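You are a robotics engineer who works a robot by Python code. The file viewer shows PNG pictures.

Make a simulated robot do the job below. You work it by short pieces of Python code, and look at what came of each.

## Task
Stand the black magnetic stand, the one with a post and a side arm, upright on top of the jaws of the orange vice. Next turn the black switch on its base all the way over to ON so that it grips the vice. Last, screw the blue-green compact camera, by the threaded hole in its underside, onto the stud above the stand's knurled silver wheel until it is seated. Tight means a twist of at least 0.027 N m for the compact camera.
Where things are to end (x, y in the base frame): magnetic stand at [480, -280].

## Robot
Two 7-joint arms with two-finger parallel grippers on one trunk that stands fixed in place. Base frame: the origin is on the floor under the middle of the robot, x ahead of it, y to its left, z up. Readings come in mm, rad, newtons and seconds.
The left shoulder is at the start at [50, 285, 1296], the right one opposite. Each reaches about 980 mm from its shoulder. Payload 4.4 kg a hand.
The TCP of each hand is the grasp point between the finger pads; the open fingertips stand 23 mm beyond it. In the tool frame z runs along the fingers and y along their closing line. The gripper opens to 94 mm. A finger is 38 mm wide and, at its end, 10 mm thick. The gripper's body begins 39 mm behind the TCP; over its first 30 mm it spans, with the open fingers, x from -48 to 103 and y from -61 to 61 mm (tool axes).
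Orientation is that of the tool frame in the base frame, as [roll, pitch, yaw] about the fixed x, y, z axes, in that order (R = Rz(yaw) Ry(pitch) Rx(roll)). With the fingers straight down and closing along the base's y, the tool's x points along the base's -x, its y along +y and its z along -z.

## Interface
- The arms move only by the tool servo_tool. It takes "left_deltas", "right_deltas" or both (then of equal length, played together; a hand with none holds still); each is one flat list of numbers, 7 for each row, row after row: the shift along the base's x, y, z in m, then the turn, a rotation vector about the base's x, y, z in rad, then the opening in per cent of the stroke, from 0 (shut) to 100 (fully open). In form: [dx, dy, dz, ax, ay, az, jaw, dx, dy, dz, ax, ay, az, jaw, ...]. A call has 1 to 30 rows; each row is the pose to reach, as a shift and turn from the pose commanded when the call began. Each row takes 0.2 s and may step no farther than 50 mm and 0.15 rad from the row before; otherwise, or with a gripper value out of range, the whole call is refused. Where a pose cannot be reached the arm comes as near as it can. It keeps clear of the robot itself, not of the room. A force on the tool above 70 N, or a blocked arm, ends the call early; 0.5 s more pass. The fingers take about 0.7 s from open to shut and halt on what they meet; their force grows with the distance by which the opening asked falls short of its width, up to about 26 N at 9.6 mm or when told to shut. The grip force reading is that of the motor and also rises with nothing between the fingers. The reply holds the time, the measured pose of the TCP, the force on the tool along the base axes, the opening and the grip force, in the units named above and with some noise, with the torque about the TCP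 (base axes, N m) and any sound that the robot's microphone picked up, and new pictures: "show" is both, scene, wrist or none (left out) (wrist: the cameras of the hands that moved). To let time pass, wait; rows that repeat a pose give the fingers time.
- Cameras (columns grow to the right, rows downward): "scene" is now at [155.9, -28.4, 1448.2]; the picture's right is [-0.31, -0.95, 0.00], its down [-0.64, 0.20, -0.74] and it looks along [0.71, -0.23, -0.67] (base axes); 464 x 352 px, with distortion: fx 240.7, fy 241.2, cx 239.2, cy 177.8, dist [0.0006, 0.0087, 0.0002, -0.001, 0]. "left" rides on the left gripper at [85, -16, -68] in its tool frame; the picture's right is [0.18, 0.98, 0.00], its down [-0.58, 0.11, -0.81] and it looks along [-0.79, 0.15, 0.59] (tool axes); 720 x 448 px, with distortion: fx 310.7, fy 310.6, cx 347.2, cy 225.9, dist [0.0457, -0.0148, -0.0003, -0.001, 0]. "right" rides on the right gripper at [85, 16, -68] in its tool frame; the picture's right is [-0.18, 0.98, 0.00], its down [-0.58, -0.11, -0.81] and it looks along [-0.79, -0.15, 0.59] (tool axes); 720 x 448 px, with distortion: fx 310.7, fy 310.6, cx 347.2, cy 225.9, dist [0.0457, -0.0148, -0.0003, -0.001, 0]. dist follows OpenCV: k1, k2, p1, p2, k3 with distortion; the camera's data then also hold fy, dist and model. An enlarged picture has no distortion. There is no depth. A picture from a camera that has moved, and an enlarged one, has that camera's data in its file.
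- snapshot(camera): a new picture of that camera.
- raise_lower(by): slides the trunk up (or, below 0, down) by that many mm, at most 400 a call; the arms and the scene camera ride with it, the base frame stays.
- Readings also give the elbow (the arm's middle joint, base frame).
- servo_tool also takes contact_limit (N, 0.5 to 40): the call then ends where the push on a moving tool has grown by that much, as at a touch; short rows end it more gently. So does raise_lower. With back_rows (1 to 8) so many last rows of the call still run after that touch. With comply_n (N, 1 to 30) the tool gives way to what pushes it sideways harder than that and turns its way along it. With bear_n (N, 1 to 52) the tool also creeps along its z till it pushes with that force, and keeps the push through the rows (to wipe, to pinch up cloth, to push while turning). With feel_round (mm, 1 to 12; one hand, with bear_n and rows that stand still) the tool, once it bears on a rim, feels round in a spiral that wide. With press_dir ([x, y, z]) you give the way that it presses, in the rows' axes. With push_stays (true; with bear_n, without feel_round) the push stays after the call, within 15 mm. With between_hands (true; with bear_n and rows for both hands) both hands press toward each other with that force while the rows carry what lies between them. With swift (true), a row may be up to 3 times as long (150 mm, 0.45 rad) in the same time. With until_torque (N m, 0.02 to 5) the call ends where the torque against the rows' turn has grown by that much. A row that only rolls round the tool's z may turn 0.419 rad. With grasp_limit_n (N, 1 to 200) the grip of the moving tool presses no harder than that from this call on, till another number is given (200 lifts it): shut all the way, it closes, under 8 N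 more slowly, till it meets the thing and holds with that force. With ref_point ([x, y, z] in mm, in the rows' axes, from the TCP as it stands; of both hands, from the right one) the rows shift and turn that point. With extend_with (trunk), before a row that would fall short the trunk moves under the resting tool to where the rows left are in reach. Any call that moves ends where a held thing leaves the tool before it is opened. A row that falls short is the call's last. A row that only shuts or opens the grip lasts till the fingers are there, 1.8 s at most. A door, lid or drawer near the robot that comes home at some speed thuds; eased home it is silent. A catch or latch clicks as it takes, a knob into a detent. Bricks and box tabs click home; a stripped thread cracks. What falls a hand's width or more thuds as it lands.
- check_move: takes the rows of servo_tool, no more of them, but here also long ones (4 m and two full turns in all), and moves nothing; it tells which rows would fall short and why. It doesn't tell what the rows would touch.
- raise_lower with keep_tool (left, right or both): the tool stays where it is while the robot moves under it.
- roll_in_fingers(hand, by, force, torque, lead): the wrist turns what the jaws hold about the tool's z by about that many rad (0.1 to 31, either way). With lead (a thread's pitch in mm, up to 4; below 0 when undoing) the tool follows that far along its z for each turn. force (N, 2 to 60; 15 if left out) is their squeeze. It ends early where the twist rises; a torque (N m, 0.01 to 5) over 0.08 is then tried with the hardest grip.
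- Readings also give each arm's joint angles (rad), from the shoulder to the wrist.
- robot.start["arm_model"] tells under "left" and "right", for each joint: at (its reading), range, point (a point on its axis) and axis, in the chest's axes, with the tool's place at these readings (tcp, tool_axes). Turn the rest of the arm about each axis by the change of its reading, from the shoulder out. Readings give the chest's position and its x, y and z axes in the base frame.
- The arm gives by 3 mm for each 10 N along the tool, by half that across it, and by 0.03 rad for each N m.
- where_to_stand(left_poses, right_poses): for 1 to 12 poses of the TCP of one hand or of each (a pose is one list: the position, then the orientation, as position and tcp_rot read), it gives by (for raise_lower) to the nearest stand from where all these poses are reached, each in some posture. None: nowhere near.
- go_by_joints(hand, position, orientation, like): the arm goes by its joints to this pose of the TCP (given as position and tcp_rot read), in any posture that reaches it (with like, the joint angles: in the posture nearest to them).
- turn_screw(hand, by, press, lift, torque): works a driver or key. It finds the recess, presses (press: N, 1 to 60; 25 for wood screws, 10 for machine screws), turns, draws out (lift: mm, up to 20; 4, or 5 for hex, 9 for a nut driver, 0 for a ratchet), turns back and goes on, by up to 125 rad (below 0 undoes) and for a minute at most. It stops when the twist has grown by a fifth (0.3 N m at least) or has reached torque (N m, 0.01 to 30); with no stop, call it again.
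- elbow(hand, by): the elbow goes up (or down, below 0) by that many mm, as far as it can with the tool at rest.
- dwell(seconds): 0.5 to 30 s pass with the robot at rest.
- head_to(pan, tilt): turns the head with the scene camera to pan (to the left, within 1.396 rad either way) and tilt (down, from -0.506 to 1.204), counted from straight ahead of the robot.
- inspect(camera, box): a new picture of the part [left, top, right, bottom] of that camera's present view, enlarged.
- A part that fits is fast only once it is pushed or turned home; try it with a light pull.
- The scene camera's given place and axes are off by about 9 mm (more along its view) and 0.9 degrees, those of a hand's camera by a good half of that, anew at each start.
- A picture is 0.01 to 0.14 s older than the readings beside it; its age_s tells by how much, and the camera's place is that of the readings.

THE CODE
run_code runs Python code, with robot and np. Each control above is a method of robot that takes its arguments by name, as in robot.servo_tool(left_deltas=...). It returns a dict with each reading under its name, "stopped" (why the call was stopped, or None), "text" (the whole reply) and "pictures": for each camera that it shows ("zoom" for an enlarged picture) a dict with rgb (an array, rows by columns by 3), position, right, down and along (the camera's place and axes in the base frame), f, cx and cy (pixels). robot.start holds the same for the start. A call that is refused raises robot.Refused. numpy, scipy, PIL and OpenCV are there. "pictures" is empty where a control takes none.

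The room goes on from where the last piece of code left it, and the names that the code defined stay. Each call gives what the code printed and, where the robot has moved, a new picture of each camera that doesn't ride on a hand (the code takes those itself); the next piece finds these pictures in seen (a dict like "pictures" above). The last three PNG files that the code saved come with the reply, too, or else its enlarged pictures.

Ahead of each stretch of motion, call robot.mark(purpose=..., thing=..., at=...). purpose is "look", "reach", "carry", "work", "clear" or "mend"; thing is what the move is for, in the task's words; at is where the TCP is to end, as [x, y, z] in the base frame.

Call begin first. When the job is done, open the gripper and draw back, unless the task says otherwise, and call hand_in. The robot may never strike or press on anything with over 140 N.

Request:
begin()

```text
The code runs in /workdir/runs/start0.
time: 0.0
left_position: [510.6, -35.6, 1349.3]
left_tcp_rot: [3.141, -0.001, -3.139]
left_ft_force: [0.4, 0.5, 0.8]
left_wrist_torque: [0.01, -0.02, -0.01]
left_grip_width: 94.2
left_grip_force: 0.1
left_joint angles: [1.691, 0.154, -1.185, 1.6, 1.714, -1.967, 1.499]
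left_elbow: [463.6, 330.2, 1353.1]
right_position: [398.6, -432.7, 1315.2]
right_tcp_rot: [3.14, 0.0, 3.141]
right_ft_force: [0.2, -0.4, 0.0]
right_wrist_torque: [0.05, 0.0, 0.01]
right_grip_width: 94.3
right_grip_force: 0.0
right_joint angles: [0.037, 2.101, 0.195, 2.162, 2.136, -1.456, 0.602]
right_elbow: [62.1, -646.9, 1509.8]
trunk travel left (down, up): [-375.0, 188.0]
chest position: [-0.6, 0.8, 1296.2]
chest axes: [[1.0, 0.0, 0.0], [0.0, 1.0, 0.0], [0.0, 0.0, 1.0]]
head pan, tilt: [-0.311, 0.735]
at 0 s; pictures: scene
```

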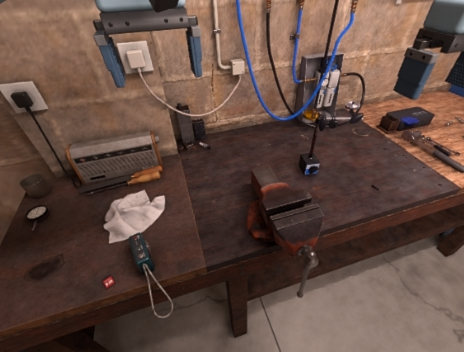

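```python
import numpy as np, cv2
from PIL import Image
print(robot.start.keys())
print(robot.start['arm_model'])
p=robot.start['pictures']['scene']
print({k:v for k,v in p.items() if k!='rgb'})
Z={}
for n,b in dict(stand=[270,50,380,190],vice=[230,155,350,305],cam=[100,215,200,325]).items():
    r=robot.inspect(camera='scene',box=b)
    z=r['pictures']['zoom'];Z[n]=z
    print(z['rgb'].shape,{k:v for k,v in z.items() if k!='rgb'})
```

```text
dict_keys(['stopped', 'text', 'time', 'left_position', 'left_tcp_rot', 'left_ft_force', 'left_wrist_torque', 'left_grip_width', 'left_grip_force', 'left_joint angles', 'left_elbow', 'right_position', 'right_tcp_rot', 'right_ft_force', 'right_wrist_torque', 'right_grip_width', 'right_grip_force', 'right_joint angles', 'right_elbow', 'trunk travel left (down, up)', 'chest position', 'chest axes', 'head pan, tilt', 'pictures', 'arm_model'])
{'left': {'at': [1.6921, 0.15359, -1.18578, 1.59994, 1.71339, -1.96734, 1.49976], 'range': [[-1.15192, 2.96706], [-0.40143, 2.56563], [-2.56563, 2.56563], [0.03491, 2.51327], [-2.86234, 2.86234], [-2.00713, 2.00713], [-3.00197, 3.00197]], 'point': [[50.0, 209.4, 0.0], [50.0, 285.0, 0.0], [173.6, 304.3, 15.1], [463.9, 330.9, 58.0], [492.1, 215.7, 110.1], [510.2, -34.5, 215.2], [510.2, -34.6, 160.2]], 'axis': [[0.0, -1.0, 0.0], [-0.121, 0.0, 0.9927], [-0.981, -0.1529, -0.1196], [0.1691, -0.3712, -0.913], [-0.0665, 0.9199, -0.3864], [-0.9974, -0.0721, 0.0001], [0.0001, 0.0003, 1.0]], 'slides': [False, False, False, False, False, False, False], 'tcp': [510.2, -34.6, 53.2], 'tool_axes': [[-1.0, -0.0012, 0.0001], [-0.0012, 1.0, -0.0003], [-0.0001, -0.0003, -1.0]]}, 'right': {'at': [0.03595, 2.1019, 0.19478, 2.16299, 2.13716, -1.45526, 0.60214], 'range': [[-1.15192, 2.96706], [-0.40143, 2.56563], [-2.56563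, 2.56563], [0.03491, 2.51327], [-2.86234, 2.86234], [-2.00713, 2.00713], [-3.00197, 3.00197]], 'point': [[50.0, -209.4, 0.0], [50.0, -285.0, 0.0], [47.7, -393.6, 63.8], [61.9, -645.2, 216.6], [177.2, -586.4, 212.5], [399.9, -433.4, 181.3], [399.9, -433.3, 126.3]], 'axis': [[0.0, -1.0, 0.0], [-0.9994, 0.0, -0.0359], [-0.0182, -0.8623, 0.5061], [-0.2237, 0.4968, 0.8385], [0.8187, 0.5626, -0.1149], [0.5663, -0.8242, -0.0004], [0.0, 0.0006, -1.0]], 'slides': [False, False, False, False, False, False, False], 'tcp': [399.9, -433.3, 19.3], 'tool_axes': [[-1.0, 0.0001, 0.0], [0.0001, 1.0, 0.0006], [0.0, 0.0006, -1.0]]}}
{'position': array([ 155.9,  -28.4, 1448.2]), 'right': array([-0.3056, -0.9522,  0.    ]), 'down': array([-0.6387,  0.205 , -0.7416]), 'along': array([ 0.7061, -0.2266, -0.6708]), 'f': 240.7, 'cx': 239.2, 'cy': 177.8, 'fy': 241.2, 'dist': array([ 0.0006,  0.0087,  0.0002, -0.001 ,  0.    ]), 'model': 'radial', 'age_s': 0.029}
(354, 464, 3) {'position': array([ 155.9,  -28.4, 1448.2]), 'right': array([-0.3056, -0.9522,  0.    ]), 'down': array([-0.6387,  0.205 , -0.7416]), 'along': array([ 0.7061, -0.2266, -0.6708]), 'f': 610.9, 'cx': 14.1, 'cy': 323.4, 'age_s': 0.029}
(354, 464, 3) {'position': array([ 155.9,  -28.4, 1448.2]), 'right': array([-0.3056, -0.9522,  0.    ]), 'down': array([-0.6387,  0.205 , -0.7416]), 'along': array([ 0.7061, -0.2266, -0.6708]), 'f': 570.3, 'cx': 111.4, 'cy': 53.9, 'age_s': 0.029}
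(354, 464, 3) {'position': array([ 155.9,  -28.4, 1448.2]), 'right': array([-0.3056, -0.9522,  0.    ]), 'down': array([-0.6387,  0.205 , -0.7416]), 'along': array([ 0.7061, -0.2266, -0.6708]), 'f': 779.0, 'cx': 519.5, 'cy': -120.0, 'age_s': 0.029}
at 0 s; pictures: 002_zoom.png, 003_zoom.png, 004_zoom.png
```

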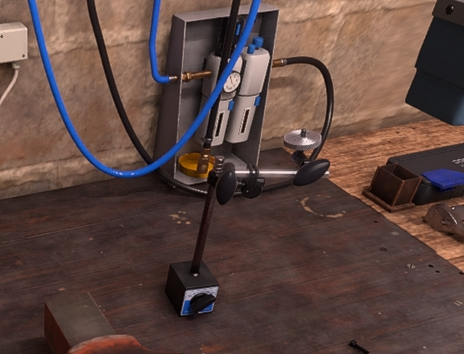

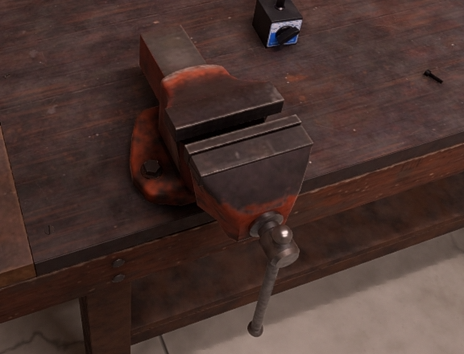

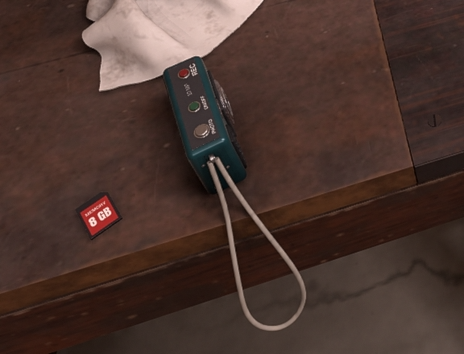

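```python
def save(p,name,s=2):
    im=Image.fromarray(p['rgb']); im=im.resize((int(im.width*s),int(im.height*s)),Image.LANCZOS); im.save(name)
def zoom(cam,box,name=None,s=2):
    z=robot.inspect(camera=cam,box=list(box))['pictures']['zoom']
    if name: Z[name]=z; save(z,name+'.png',s)
    return z
def ray(p,u,v):
    fy=p.get('fy',p['f'])
    if 'dist' in p and p['dist'] is not None:
        K=np.array([[p['f'],0,p['cx']],[0,fy,p['cy']],[0,0,1]])
        x,y=cv2.undistortPoints(np.array([[[u,v]]],float),K,np.array(p['dist'],float))[0,0]
    else:
        x,y=(u-p['cx'])/p['f'],(v-p['cy'])/fy
    d=x*np.array(p['right'])+y*np.array(p['down'])+np.array(p['along'])
    return np.array(p['position'],float),d/np.linalg.norm(d)
def onz(p,u,v,z):
    o,d=ray(p,u,v); return o+d*(z-o[2])/d[2]
def proj(p,P):
    q=np.array(P,float)-p['position']
    x,y,w=q@p['right'],q@p['down'],q@p['along']
    fy=p.get('fy',p['f'])
    if 'dist' in p and p['dist'] is not None:
        K=np.array([[p['f'],0,p['cx']],[0,fy,p['cy']],[0,0,1]])
        return cv2.projectPoints(np.array([[x,y,w]]),np.zeros(3),np.zeros(3),K,np.array(p['dist'],float))[0][0,0]
    return np.array([p['f']*x/w+p['cx'],fy*y/w+p['cy']])
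def tri(*obs):
    A=np.zeros((3,3));b=np.zeros(3);rs=[]
    for p,u,v in obs:
        o,d=ray(p,u,v);M=np.eye(3)-np.outer(d,d);A+=M;b+=M@o;rs.append((o,M))
    X=np.linalg.solve(A,b)
    return X,[round(float(np.linalg.norm(M@(X-o))),1) for o,M in rs]
zoom('scene',[290,85,372,147],'s_top')
zoom('scene',[280,130,350,183],'s_base')
zoom('scene',[250,185,330,245],'s_vice')
```

```text
at 0 s; pictures: s_top.png, s_base.png, s_vice.png
```

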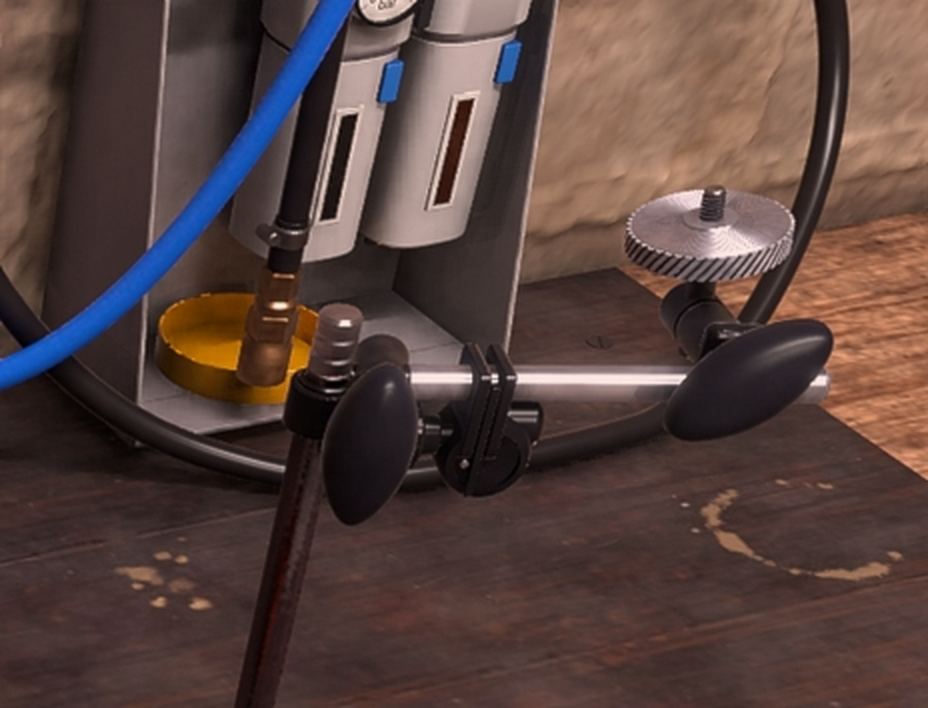

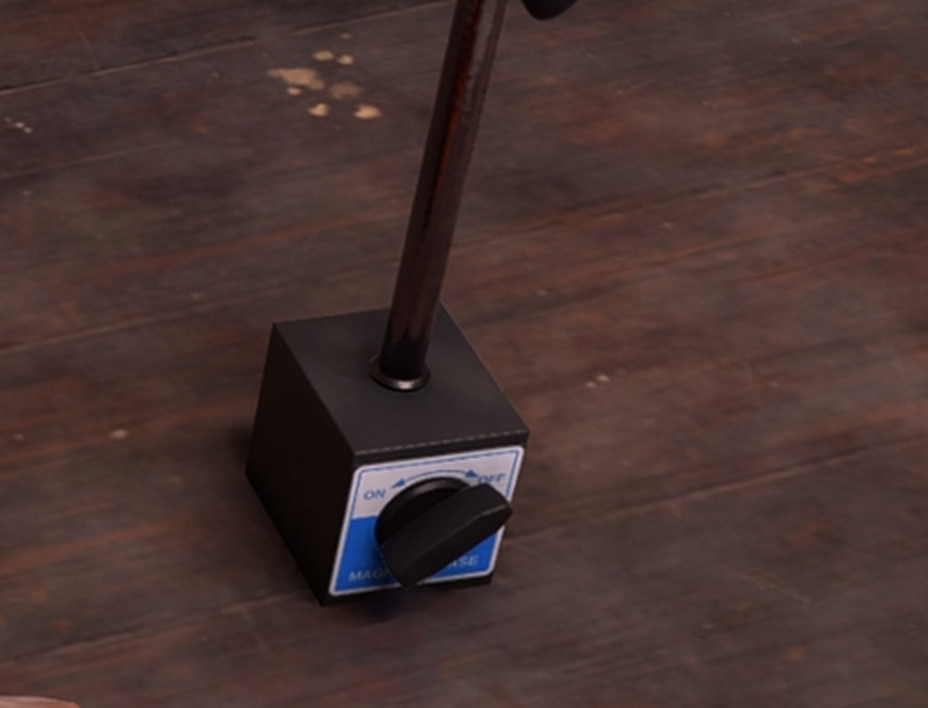

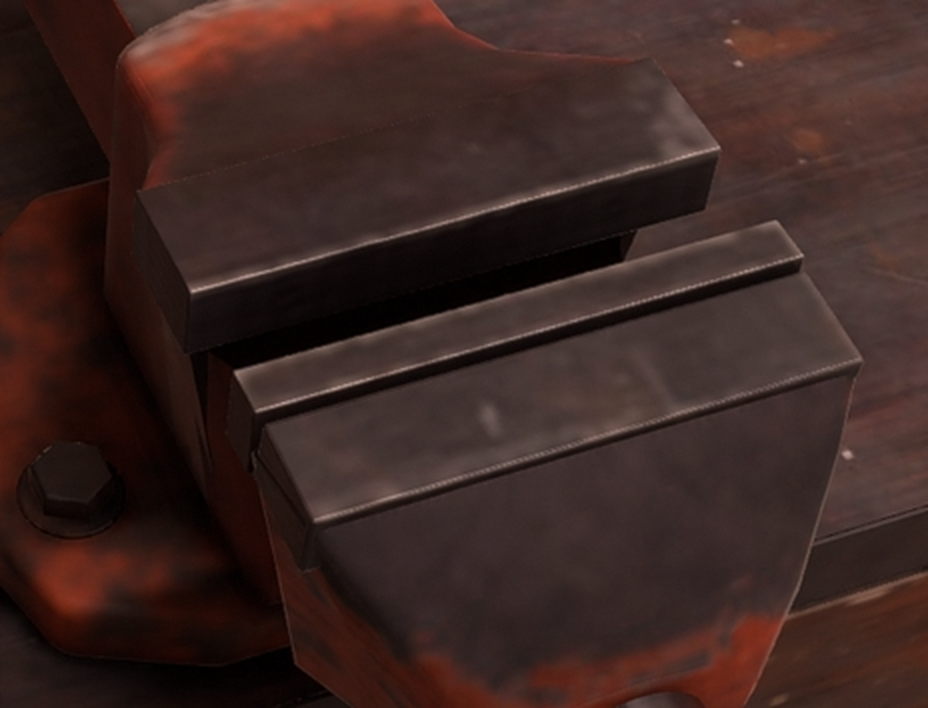

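```python
R0=robot.snapshot(camera='right')['pictures']['right'];L0=robot.snapshot(camera='left')['pictures']['left']
S0=robot.start['pictures']['scene']
save(R0,'R0.png',1.5);save(L0,'L0.png',1.5);save(S0,'S0.png',2.5)
for p in (R0,L0): print({k:v for k,v in p.items() if k!='rgb'})
```

```text
{'position': array([ 314.9, -416.7, 1382.8]), 'right': array([1.830e-01, 9.831e-01, 6.000e-04]), 'down': array([ 0.5813, -0.1086,  0.8065]), 'along': array([ 0.7929, -0.1473, -0.5913]), 'f': 310.7, 'cx': 347.2, 'cy': 225.9, 'fy': 310.6, 'dist': array([ 0.0457, -0.0148, -0.0003, -0.001 ,  0.    ]), 'model': 'radial', 'age_s': 0.05}
{'position': array([ 425.2,  -50.4, 1416.1]), 'right': array([-0.1855,  0.9826,  0.0016]), 'down': array([0.5817, 0.1086, 0.8061]), 'along': array([ 0.792 ,  0.1505, -0.5917]), 'f': 310.7, 'cx': 347.2, 'cy': 225.9, 'fy': 310.6, 'dist': array([ 0.0457, -0.0148, -0.0003, -0.001 ,  0.    ]), 'model': 'radial', 'age_s': 0.027}
at 0 s; pictures: R0.png, L0.png, S0.png
```

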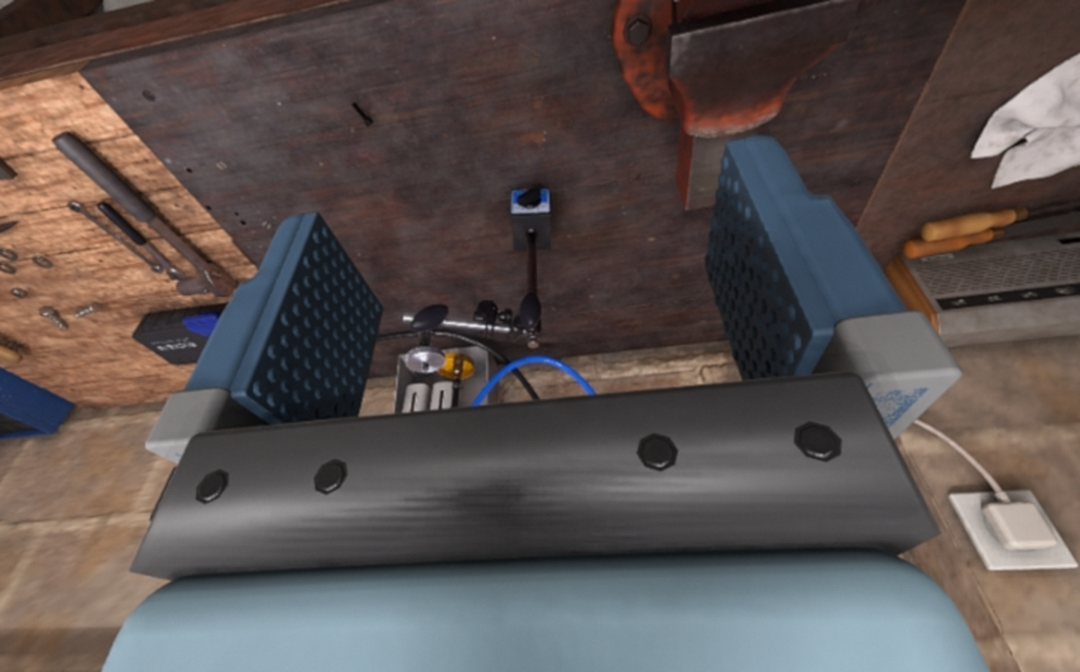

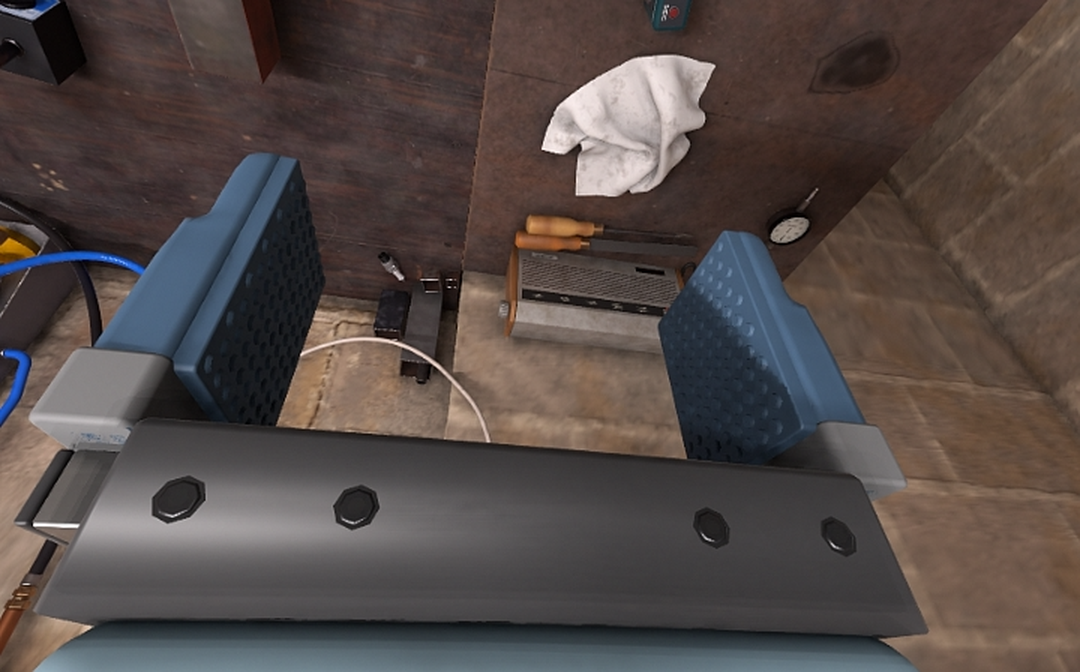

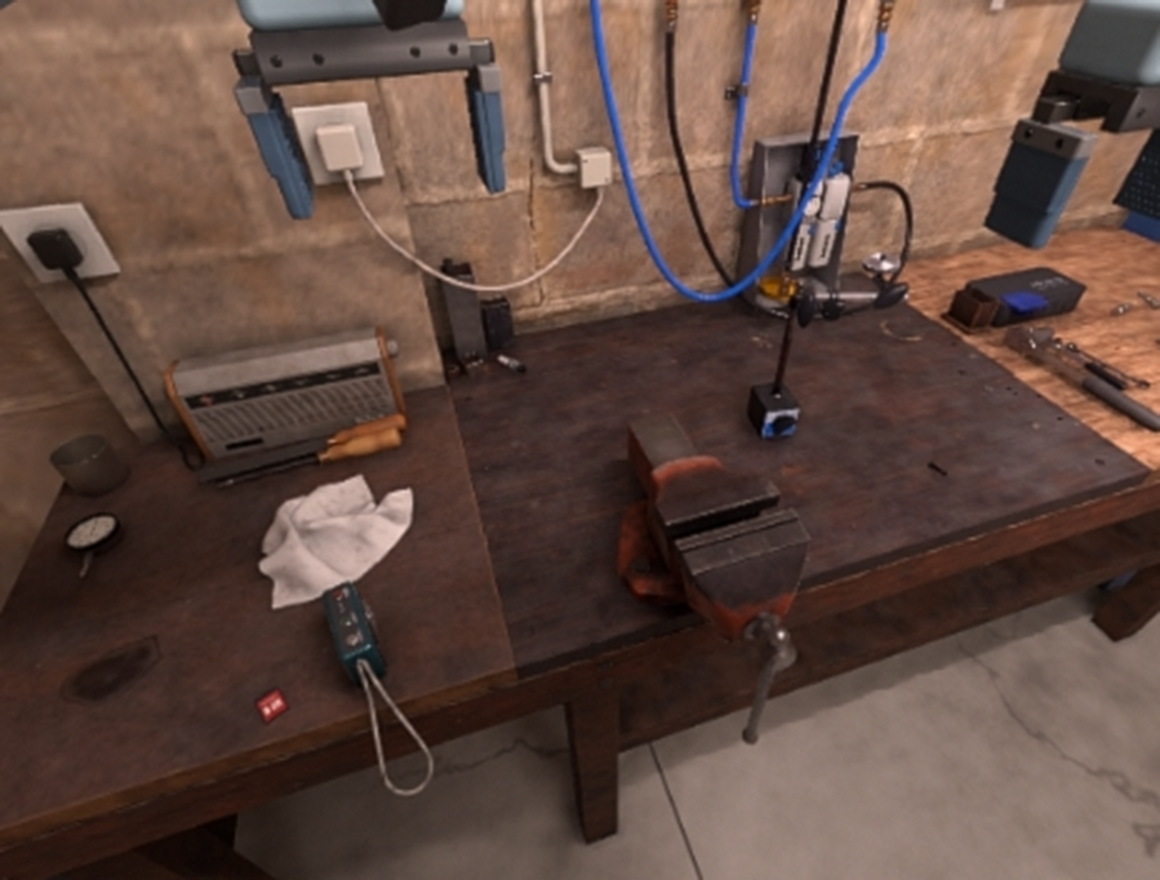

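```python
zoom('right',[295,110,415,185],'r_base',1.5)
zoom('right',[255,180,375,255],'r_top',1.5)
zoom('right',[390,0,600,140],'r_vice',1.5)
for n in ['r_base','r_top','r_vice']: print(Z[n]['rgb'].shape,Z[n]['f'],Z[n]['cx'],Z[n]['cy'])
```

```text
(450, 720, 3) 1869.3 313.0 694.2
(450, 720, 3) 1865.2 552.0 275.2
(450, 720, 3) 1016.4 -113.4 724.4
at 0 s; pictures: r_base.png, r_top.png, r_vice.png
```

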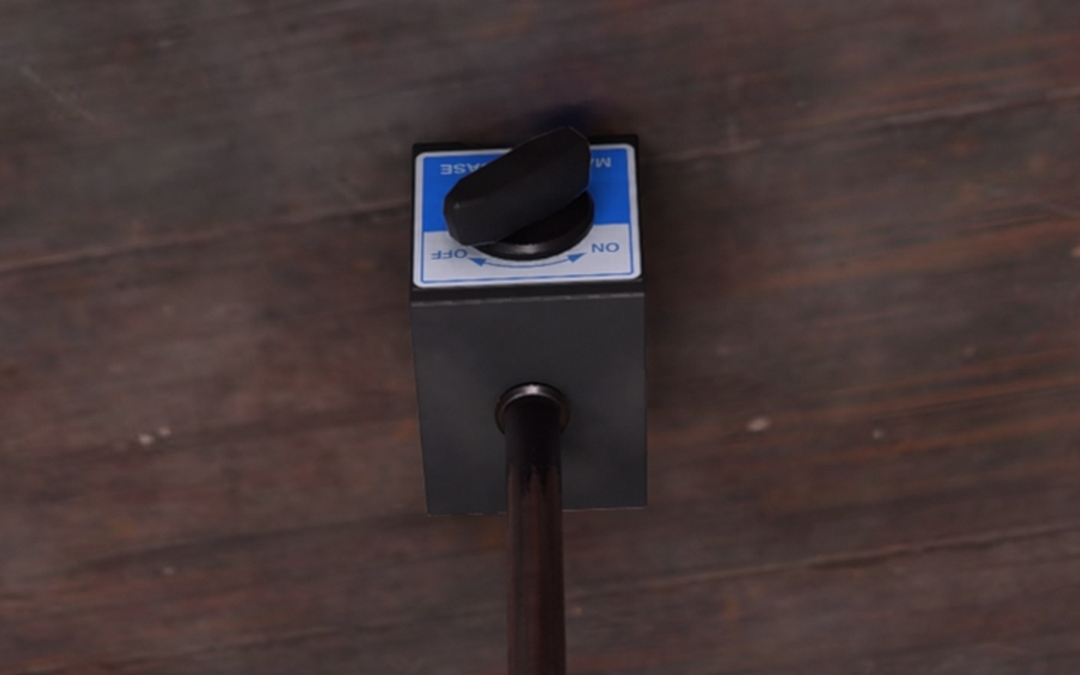

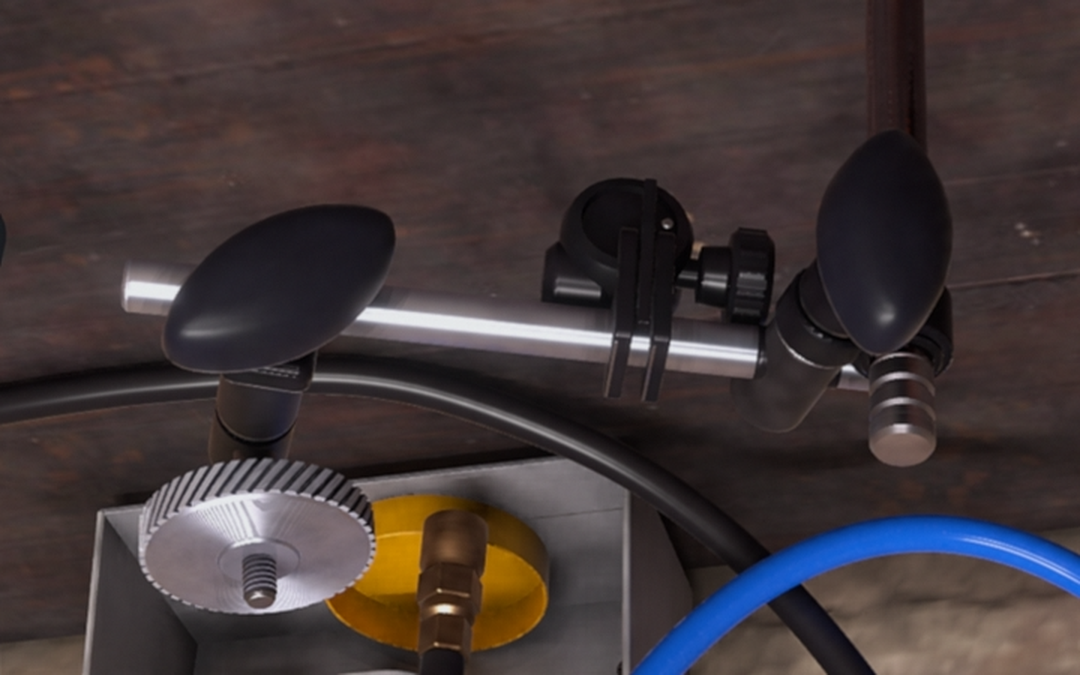

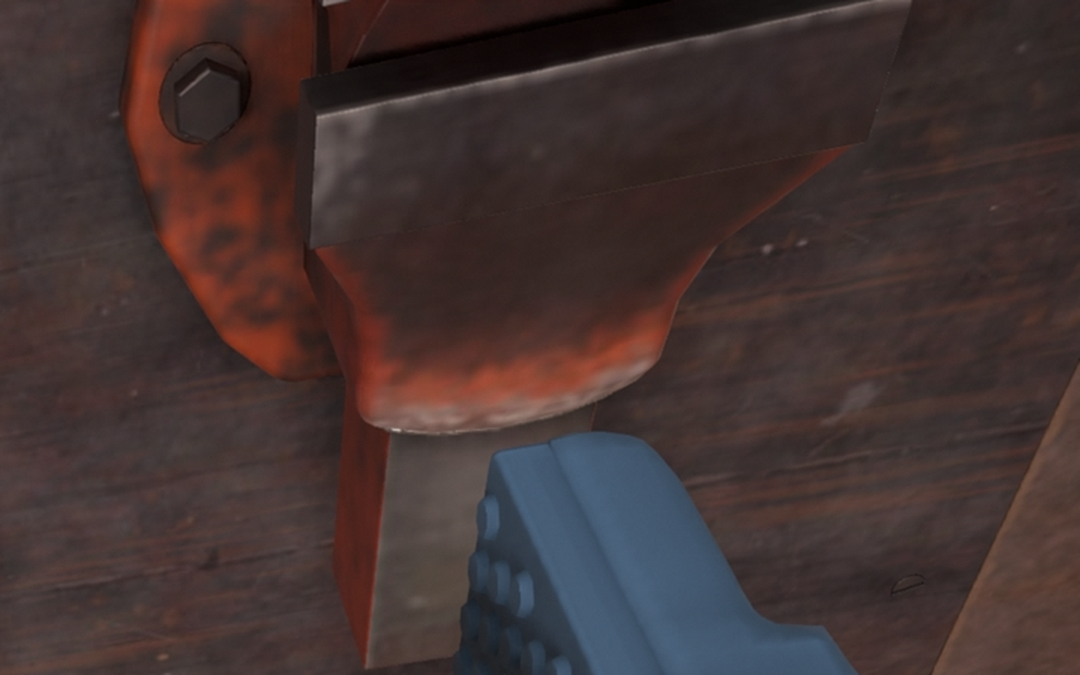

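```python
np.set_printoptions(precision=1,suppress=True)
def o(n,u,v,s): return (Z[n],(u+.5)/s-.5,(v+.5)/s-.5)
pts={
'top FL':(o('s_base',354,453,2),o('r_base',645,291,1.5)),
'top FR':(o('s_base',528,432,2),o('r_base',411,305,1.5)),
'top BL':(o('s_base',274,323,2),o('r_base',647,505,1.5)),
'top BR':(o('s_base',441,303,2),o('r_base',428,515,1.5)),
'bot FL':(o('s_base',323,605,2),o('r_base',638,134,1.5)),
'bot FR':(o('s_base',492,583,2),o('r_base',413,144,1.5)),
'post top':(o('s_top',341,314,2),o('r_top',902,446,1.5)),
'stud top':(o('s_top',714,190,2),o('r_top',260,599,1.5)),
'wheel ctr':(o('s_top',711,221,2),o('r_top',259,563,1.5)),
'arm end':(o('s_top',828,385,2),o('r_top',125,288,1.5)),
'knob1':(o('s_top',370,443,2),o('r_top',884,240,1.5)),
'knob2':(o('s_top',748,380,2),o('r_top',280,288,1.5)),
'sw tip':(o('s_base',508,513,2),o('r_base',447,207,1.5)),
'sw tail':(o('s_base',403,585,2),o('r_base',568,127,1.5)),
'vice fixed FR':(o('s_vice',719,149,2),o('r_vice',316,113,1.5)),
'vice fixed BR':(o('s_vice',652,58,2),o('r_vice',310,248,1.5)),
'vice fixed BL':(o('s_vice',137,192,2),o('r_vice',868,141,1.5)),
}
P={}
for k,v in pts.items():
    X,e=tri(*v);P[k]=X;print(k,X,e)
```

```text
top FL [ 691.9 -447.2  925.6] [7.7, 7.7]
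top FR [ 685.8 -494.8  926.1] [7.4, 7.4]
top BL [ 750.1 -455.1  924.9] [7.1, 7.1]
top BR [ 743.9 -503.1  925.2] [7.2, 7.2]
bot FL [ 689.1 -446.6  876.4] [7.1, 7.1]
bot FR [ 682.2 -494.1  877.4] [7.2, 7.2]
post top [ 729.3 -478.  1092.6] [7.8, 7.8]
stud top [ 740.2 -602.6 1105.2] [8.6, 8.6]
wheel ctr [ 738.7 -603.4 1097.1] [8.0, 8.0]
arm end [ 683.6 -610.9 1072.7] [8.4, 8.4]
knob1 [ 699.6 -475.5 1069.2] [8.3, 8.3]
knob2 [ 681.1 -579.8 1080. ] [8.9, 8.9]
sw tip [ 674.  -485.2  911.1] [6.9, 6.9]
sw tail [ 674.5 -459.5  891.7] [7.7, 7.7]
vice fixed FR [ 488.7 -332.3 1002.7] [8.6, 8.6]
vice fixed BR [ 518.4 -332.  1002.8] [8.1, 8.1]
vice fixed BL [ 517.2 -206.9 1002.1] [7.4, 7.4]
at 0 s; pictures: none, as the robot has not moved
```

```python
from scipy.spatial.transform import Rotation as Rot
from scipy.optimize import least_squares
AM=robot.start['arm_model']
def fk(hand,q,chest=(-0.6,0.8,1296.2),allp=False):
    m=AM[hand];R=np.eye(3);t=np.zeros(3);pts=[]
    for i in range(7):
        a=np.array(m['axis'][i]);a/=np.linalg.norm(a);p=np.array(m['point'][i])
        pts.append(R@p+t+chest)
        Ri=Rot.from_rotvec(a*(q[i]-m['at'][i])).as_matrix()
        t=R@(p-Ri@p)+t;R=R@Ri
    T=R@np.array(m['tcp'])+t+chest;Rt=R@np.array(m['tool_axes']).T
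    return (T,Rt,pts) if allp else (T,Rt)
print(fk('right',robot.start['right_joint angles']))
zoom('scene',[88,10,208,95],'s_lhand')
zoom('scene',[385,20,464,105],'s_rhand')
zoom('scene',[262,215,342,305],'s_vfront')
```

```text
(array([ 399.6, -432.9, 1316. ]), array([[-1.,  0.,  0.],
       [ 0.,  1.,  0.],
       [-0.,  0., -1.]]))
at 0 s; pictures: s_lhand.png, s_rhand.png, s_vfront.png
```

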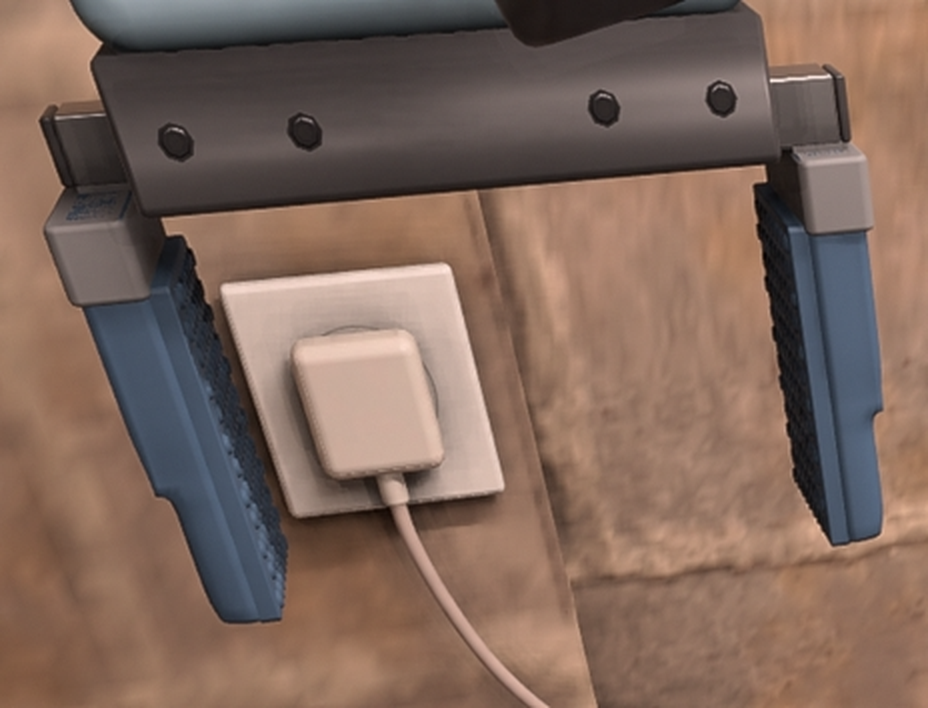

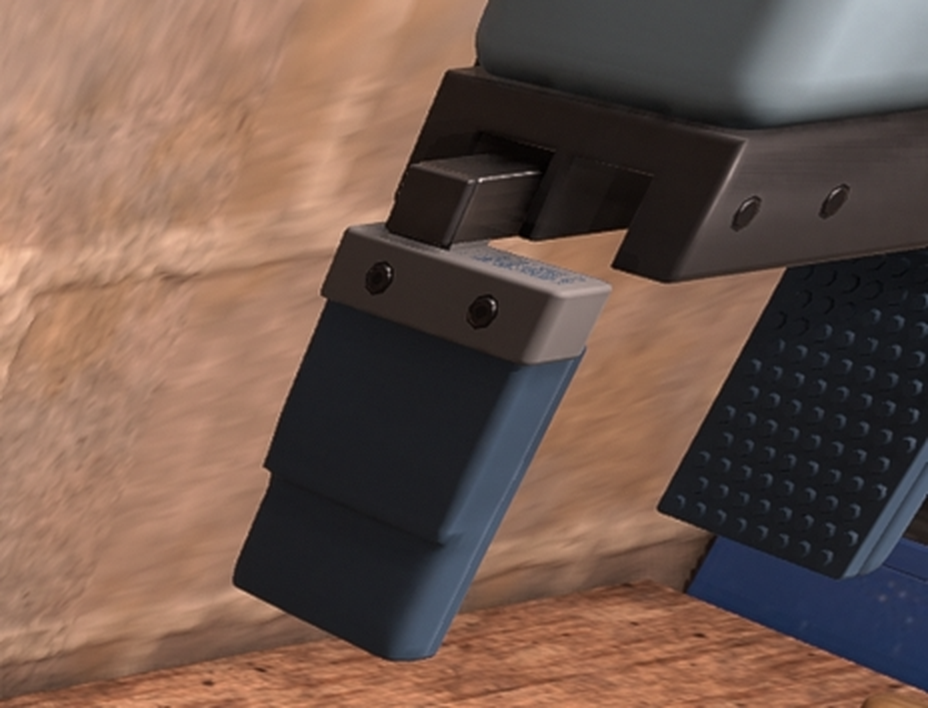

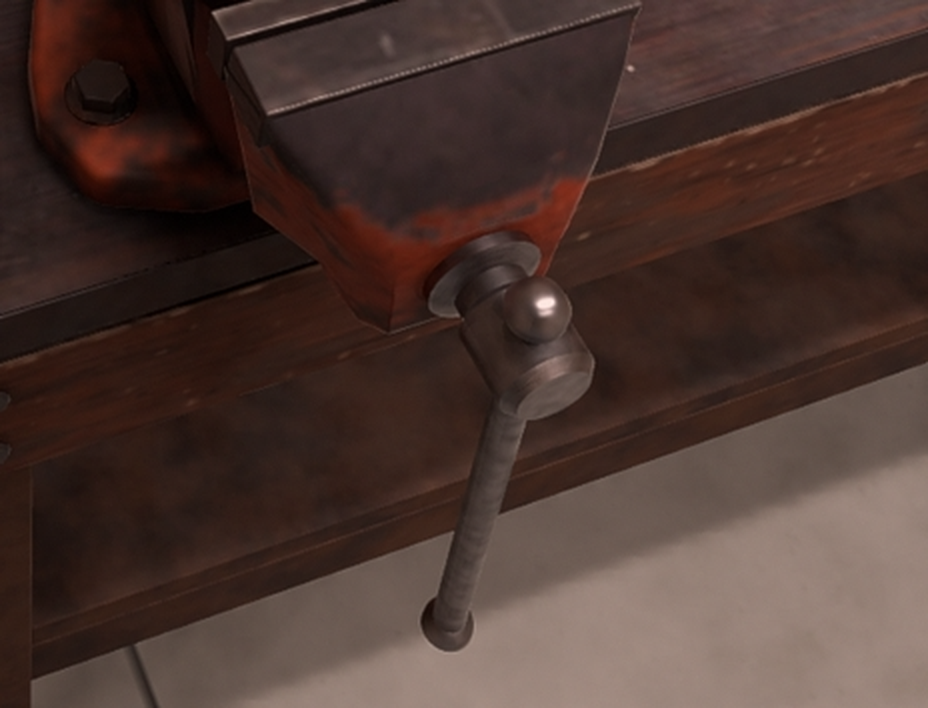

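```python
zoom('left',[0,0,200,125],'l_stand',1.5)
zoom('left',[330,0,530,135],'l_cloth',1.5)
zoom('scene',[95,180,175,255],'s_cloth',2)
```

```text
at 0 s; pictures: l_stand.png, l_cloth.png, s_cloth.png
```

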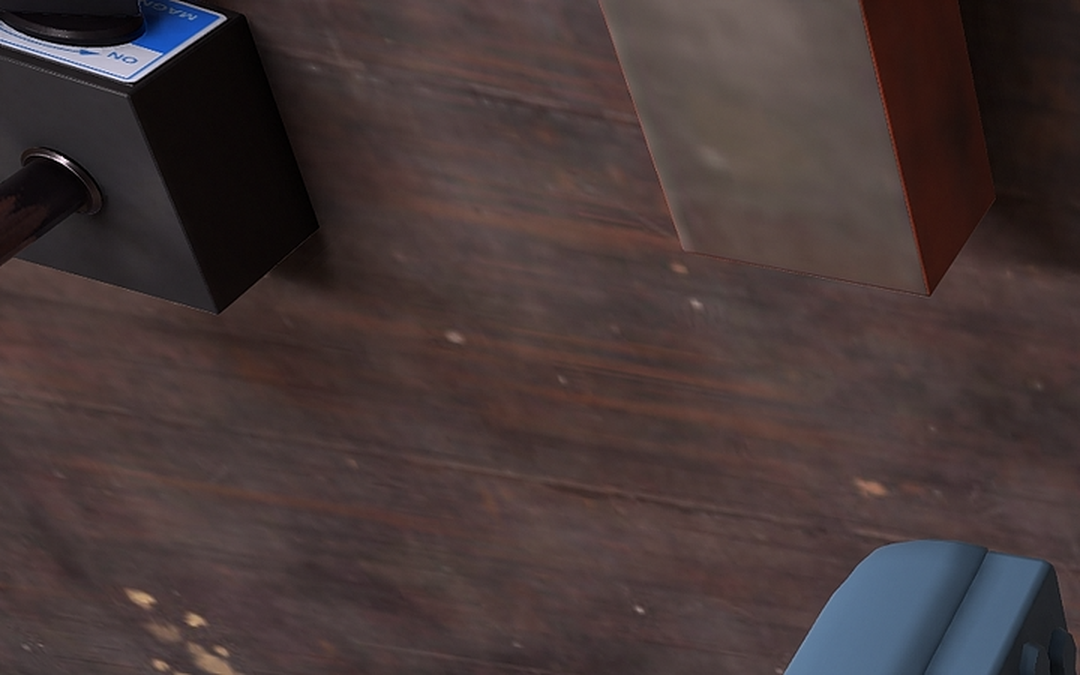

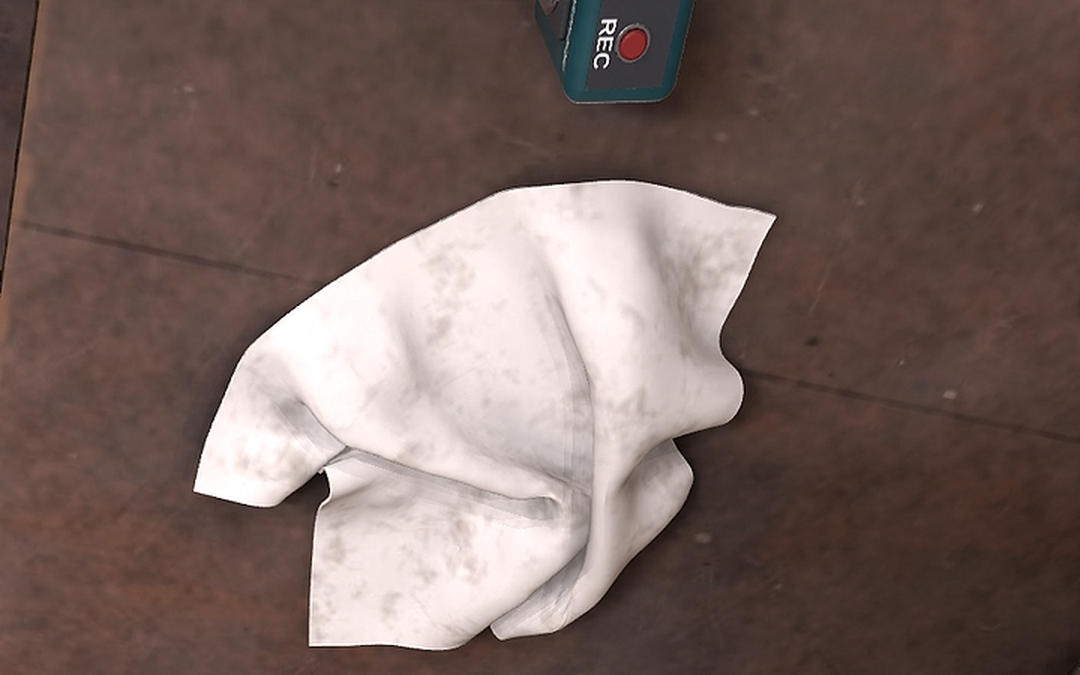

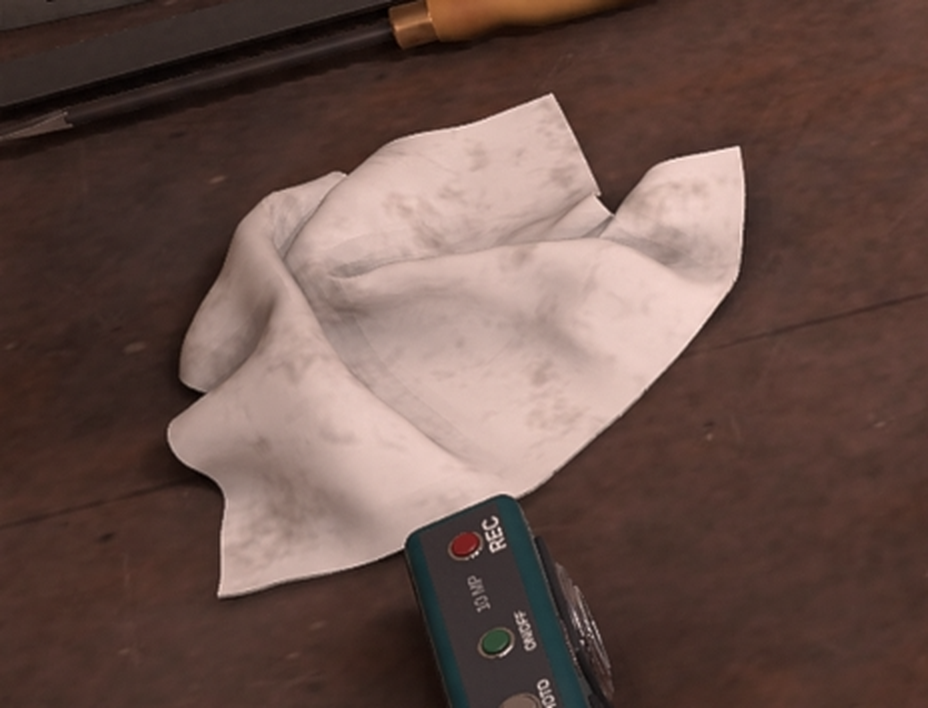

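```python
Z['R0']=R0;Z['L0']=L0;Z['S0']=S0
CAM={n:('scene' if n[0] in 'sS' else 'left' if n[0] in 'lL' else 'right') for n in Z}
CAM.update(stand='scene',vice='scene',cam='scene')
SC={n:(2 if CAM[n]=='scene' else 1.5) for n in Z};SC.update(S0=2.5,stand=1,vice=1,cam=1)
def pose(r,h): return np.array(r[h+'_position'],float),Rot.from_euler('xyz',r[h+'_tcp_rot']).as_matrix()
HP={n:{'left':pose(robot.start,'left'),'right':pose(robot.start,'right')} for n in Z}
OBS={ # world points
'top FL':[('s_base',354,453),('r_base',645,291),('l_stand',131,96)],
'top FR':[('s_base',528,432),('r_base',411,305)],
'top BL':[('s_base',274,323),('r_base',647,505),('l_stand',219,314)],
'top BR':[('s_base',441,303),('r_base',428,515)],
'bot FL':[('s_base',323,605),('r_base',638,134),('l_stand',246,15)],
'bot FR':[('s_base',492,583),('r_base',413,144)],
'bot BL':[('s_base',247,472),('l_stand',319,228)],
'post top':[('s_top',341,314),('r_top',902,446)],
'stud top':[('s_top',714,190),('r_top',260,599)],
'wheel ctr':[('s_top',711,221),('r_top',259,563)],
'arm end':[('s_top',828,385),('r_top',125,288)],
'knob1':[('s_top',370,443),('r_top',884,240)],
'knob2':[('s_top',748,380),('r_top',280,288)],
'sw tip':[('s_base',508,513),('r_base',447,207)],
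'sw tail':[('s_base',403,585),('r_base',568,127)],
'vice FR':[('s_vice',719,149),('r_vice',316,113)],
'vice BR':[('s_vice',652,58),('r_vice',310,248)],
'vice BL':[('s_vice',137,192),('r_vice',868,141)],
'slide R':[('l_stand',683,250),('r_vice',367,668),('vice',180,23)],
'slide L':[('l_stand',930,295),('vice',140,34)],
'cloth1':[('l_cloth',776,216),('s_cloth',218,597)],
'cloth2':[('l_cloth',194,491),('s_cloth',739,146),('R0',971,157)],
'cloth3':[('l_cloth',309,646),('s_cloth',553,94),('R0',992,188)],
'rec':[('l_cloth',633,44),('s_cloth',465,545)],
'spot1':[('l_stand',140,599),('s_base',367,112),('s_top',199,604)],
'spot2':[('l_stand',195,620),('s_base',319,110),('s_top',159,602)],
}
# tool points: (picture, hand, kind, sign, u, v)
TOBS=[('s_lhand','left','s2',1,176,142),('s_lhand','left','s1',1,305,131),('s_lhand','left','s1',-1,604,108),('s_lhand','left','s2',-1,721,99),
('s_lhand','left','tip',1,281,620),('s_lhand','left','tip',-1,834,545),
('s_rhand','right','s2',1,746,214),('s_rhand','right','s1',1,835,201),('s_rhand','right','tip',-1,843,579),('s_rhand','right','tipf',-1,659,510),
('R0','right','s2',-1,211,486),('R0','right','s1',-1,330,476),('R0','right','s1',1,657,452),('R0','right','s2',1,817,441),
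('R0','right','tip',-1,317,213),('R0','right','tip',1,727,143),('R0','right','tipf',-1,383,309),('R0','right','tipf',1,707,265),
('L0','left','s2',-1,178,499),('L0','left','s1',-1,356,507),('L0','left','s1',1,711,527),('L0','left','s2',1,838,537),
('L0','left','tip',-1,297,159),('L0','left','tip',1,725,232),('L0','left','tipf',-1,326,279),('L0','left','tipf',1,659,323)]
CAL={c:np.zeros(6) for c in ('scene','left','right')}
def corr(p,c):
    A=np.array([p['right'],p['down'],p['along']],float).T
    U,_,Vt=np.linalg.svd(A);A=U@Vt
    q=dict(p);q['position']=np.array(p['position'])+A@c[:3]
    B=A@Rot.from_rotvec(c[3:]).as_matrix()
    q['right'],q['down'],q['along']=B.T
    return q
def C(n): return corr(Z[n],CAL[CAM[n]])
def px(n,u,v): s=SC[n];return np.array([(u+.5)/s-.5,(v+.5)/s-.5])
def T3(*obs): return tri(*[(C(n),*px(n,u,v)) for n,u,v in obs])
def OZ(n,u,v,z): return onz(C(n),*px(n,u,v),z)
def toolpt(g,k,s):
    if k=='s1': return np.array([g[0],s*g[1],g[3]])
    if k=='s2': return np.array([g[0],s*g[2],g[3]])
    if k=='tip': return np.array([g[4],s*g[5],g[6]])
    return np.array([-g[4],s*g[5],g[6]])
def bundle(verbose=True):
    global G
    names=list(OBS);X0=[T3(*OBS[k])[0] for k in names]
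    x0=np.concatenate([CAL['scene'],CAL['left'],CAL['right'],[25,22,42,-30,19,47,23],np.ravel(X0)])
    def res(x,lab=None):
        cal=dict(scene=x[:6],left=x[6:12],right=x[12:18]);g=x[18:25];X=x[25:].reshape(-1,3)
        cs={n:corr(Z[n],cal[CAM[n]]) for n in Z}
        r=[x[:3]/np.array([5,5,8]),x[3:6]/0.01,x[6:9]/3,x[9:12]/0.006,x[12:15]/3,x[15:18]/0.006,(g[4:]-[19,47.1,23])/[1,.7,.7]]
        for k,Xi in zip(names,X):
            for n,u,v in OBS[k]:
                d=np.linalg.norm(Xi-cs[n]['position']);sig=np.hypot(1.5/SC[n]*d/Z[n]['f'],0.5)
                e=(proj(cs[n],Xi)-px(n,u,v))*d/Z[n]['f'];r.append(e/sig)
                if lab is not None: lab.append((k,n,e))
        for n,h,k,s,u,v in TOBS:
            t,R=HP[n][h];Xi=t+R@toolpt(g,k,s)
            if CAM[n]==h:  # own hand: use nominal mount
                pass
            d=np.linalg.norm(Xi-cs[n]['position']);e=(proj(cs[n],Xi)-px(n,u,v))*d/Z[n]['f'];r.append(e/0.7)
            if lab is not None: lab.append((k+str(s),n,e))
        return np.concatenate(r)
    s=least_squares(res,x0,loss='soft_l1',x_scale='jac')
    x=s.x;CAL.update(scene=x[:6],left=x[6:12],right=x[12:18]);G=x[18:25]
    lab=[];res(x,lab)
    for k,Xi in zip(names,x[25:].reshape(-1,3)): P[k]=Xi
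    if verbose:
        print('cost',s.cost,'g',G)
        for c in CAL: print(c,CAL[c][:3],np.degrees(CAL[c][3:]).round(2).tolist())
        for k in names: print(k,P[k],[round(float(np.linalg.norm(e)),1) for kk,n,e in lab if kk==k])
        print([(kk,n,round(float(np.linalg.norm(e)),1)) for kk,n,e in lab if kk not in names])
bundle()
```

```text
cost 18.337793863724198 g [ 25.9  21.6  39.5 -47.8  18.4  47.9  23. ]
scene [10.9  9.2 -9.5] [0.19, -0.44, 1.25]
left [ 0.5 -0.1  4.3] [0.23, 0.11, -0.19]
right [ 0.4  3.  -0.6] [-0.06, -0.72, 0.5]
top FL [ 695.5 -455.8  914.5] [0.5, 0.3, 0.2]
top FR [ 689.1 -504.5  914. ] [0.2, 0.2]
top BL [ 753.7 -464.2  915.2] [0.1, 0.0, 0.0]
top BR [ 747.5 -513.4  914.3] [0.2, 0.2]
bot FL [ 695.  -455.4  861.6] [0.5, 0.0, 0.5]
bot FR [ 687.6 -504.3  861.8] [0.0, 0.0]
bot BL [ 754.1 -464.6  861.4] [0.2, 0.2]
post top [ 721.6 -484.9 1092.5] [0.1, 0.1]
stud top [ 729.8 -608.6 1104.5] [0.3, 0.2]
wheel ctr [ 729.2 -609.8 1096. ] [0.6, 0.4]
arm end [ 678.9 -620.  1067.4] [0.5, 0.4]
knob1 [ 694.3 -482.7 1067.2] [0.5, 0.4]
knob2 [ 675.5 -587.9 1076. ] [0.3, 0.2]
sw tip [ 677.7 -494.6  898.3] [0.7, 0.6]
sw tail [ 679.  -468.4  877.9] [0.6, 0.5]
vice FR [ 487.8 -336.1  994.8] [0.5, 0.4]
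vice BR [ 517.9 -336.3  995.6] [0.1, 0.1]
vice BL [ 518.3 -209.7  996.2] [0.3, 0.3]
slide R [ 684.4 -302.5  959.8] [0.0, 0.2, 1.8]
slide L [ 685.3 -244.3  958.2] [0.0, 0.0]
cloth1 [622.7 205.5 864.1] [0.1, 0.1]
cloth2 [744.6  38.1 880. ] [0.1, 0.2, 1.3]
cloth3 [813.5 103.  862.8] [0.1, 0.1, 0.5]
rec [568.7 117.6 923.8] [0.1, 0.1]
spot1 [ 908.3 -593.5  863. ] [0.6, 0.4, 0.5]
spot2 [ 914.8 -579.3  862.9] [0.2, 0.3, 0.2]
[('s21', 's_lhand', 0.1), ('s11', 's_lhand', 0.1), ('s1-1', 's_lhand', 0.2), ('s2-1', 's_lhand', 0.3), ('tip1', 's_lhand', 0.2), ('tip-1', 's_lhand', 0.3), ('s21', 's_rhand', 0.2), ('s11', 's_rhand', 0.1), ('tip-1', 's_rhand', 0.2), ('tipf-1', 's_rhand', 0.1), ('s2-1', 'R0', 0.3), ('s1-1', 'R0', 0.2), ('s11', 'R0', 0.1), ('s21', 'R0', 0.1), ('tip-1', 'R0', 0.1), ('tip1', 'R0', 0.3), ('tipf-1', 'R0', 0.3), ('tipf1', 'R0', 0.4), ('s2-1', 'L0', 0.1), ('s1-1', 'L0', 0.1), ('s11', 'L0', 0.1), ('s21', 'L0', 0.4), ('tip-1', 'L0', 0.3), ('tip1', 'L0', 0.7), ('tipf-1', 'L0', 1.1), ('tipf1', 'L0', 0.4)]
at 0 s; pictures: none, as the robot has not moved
```

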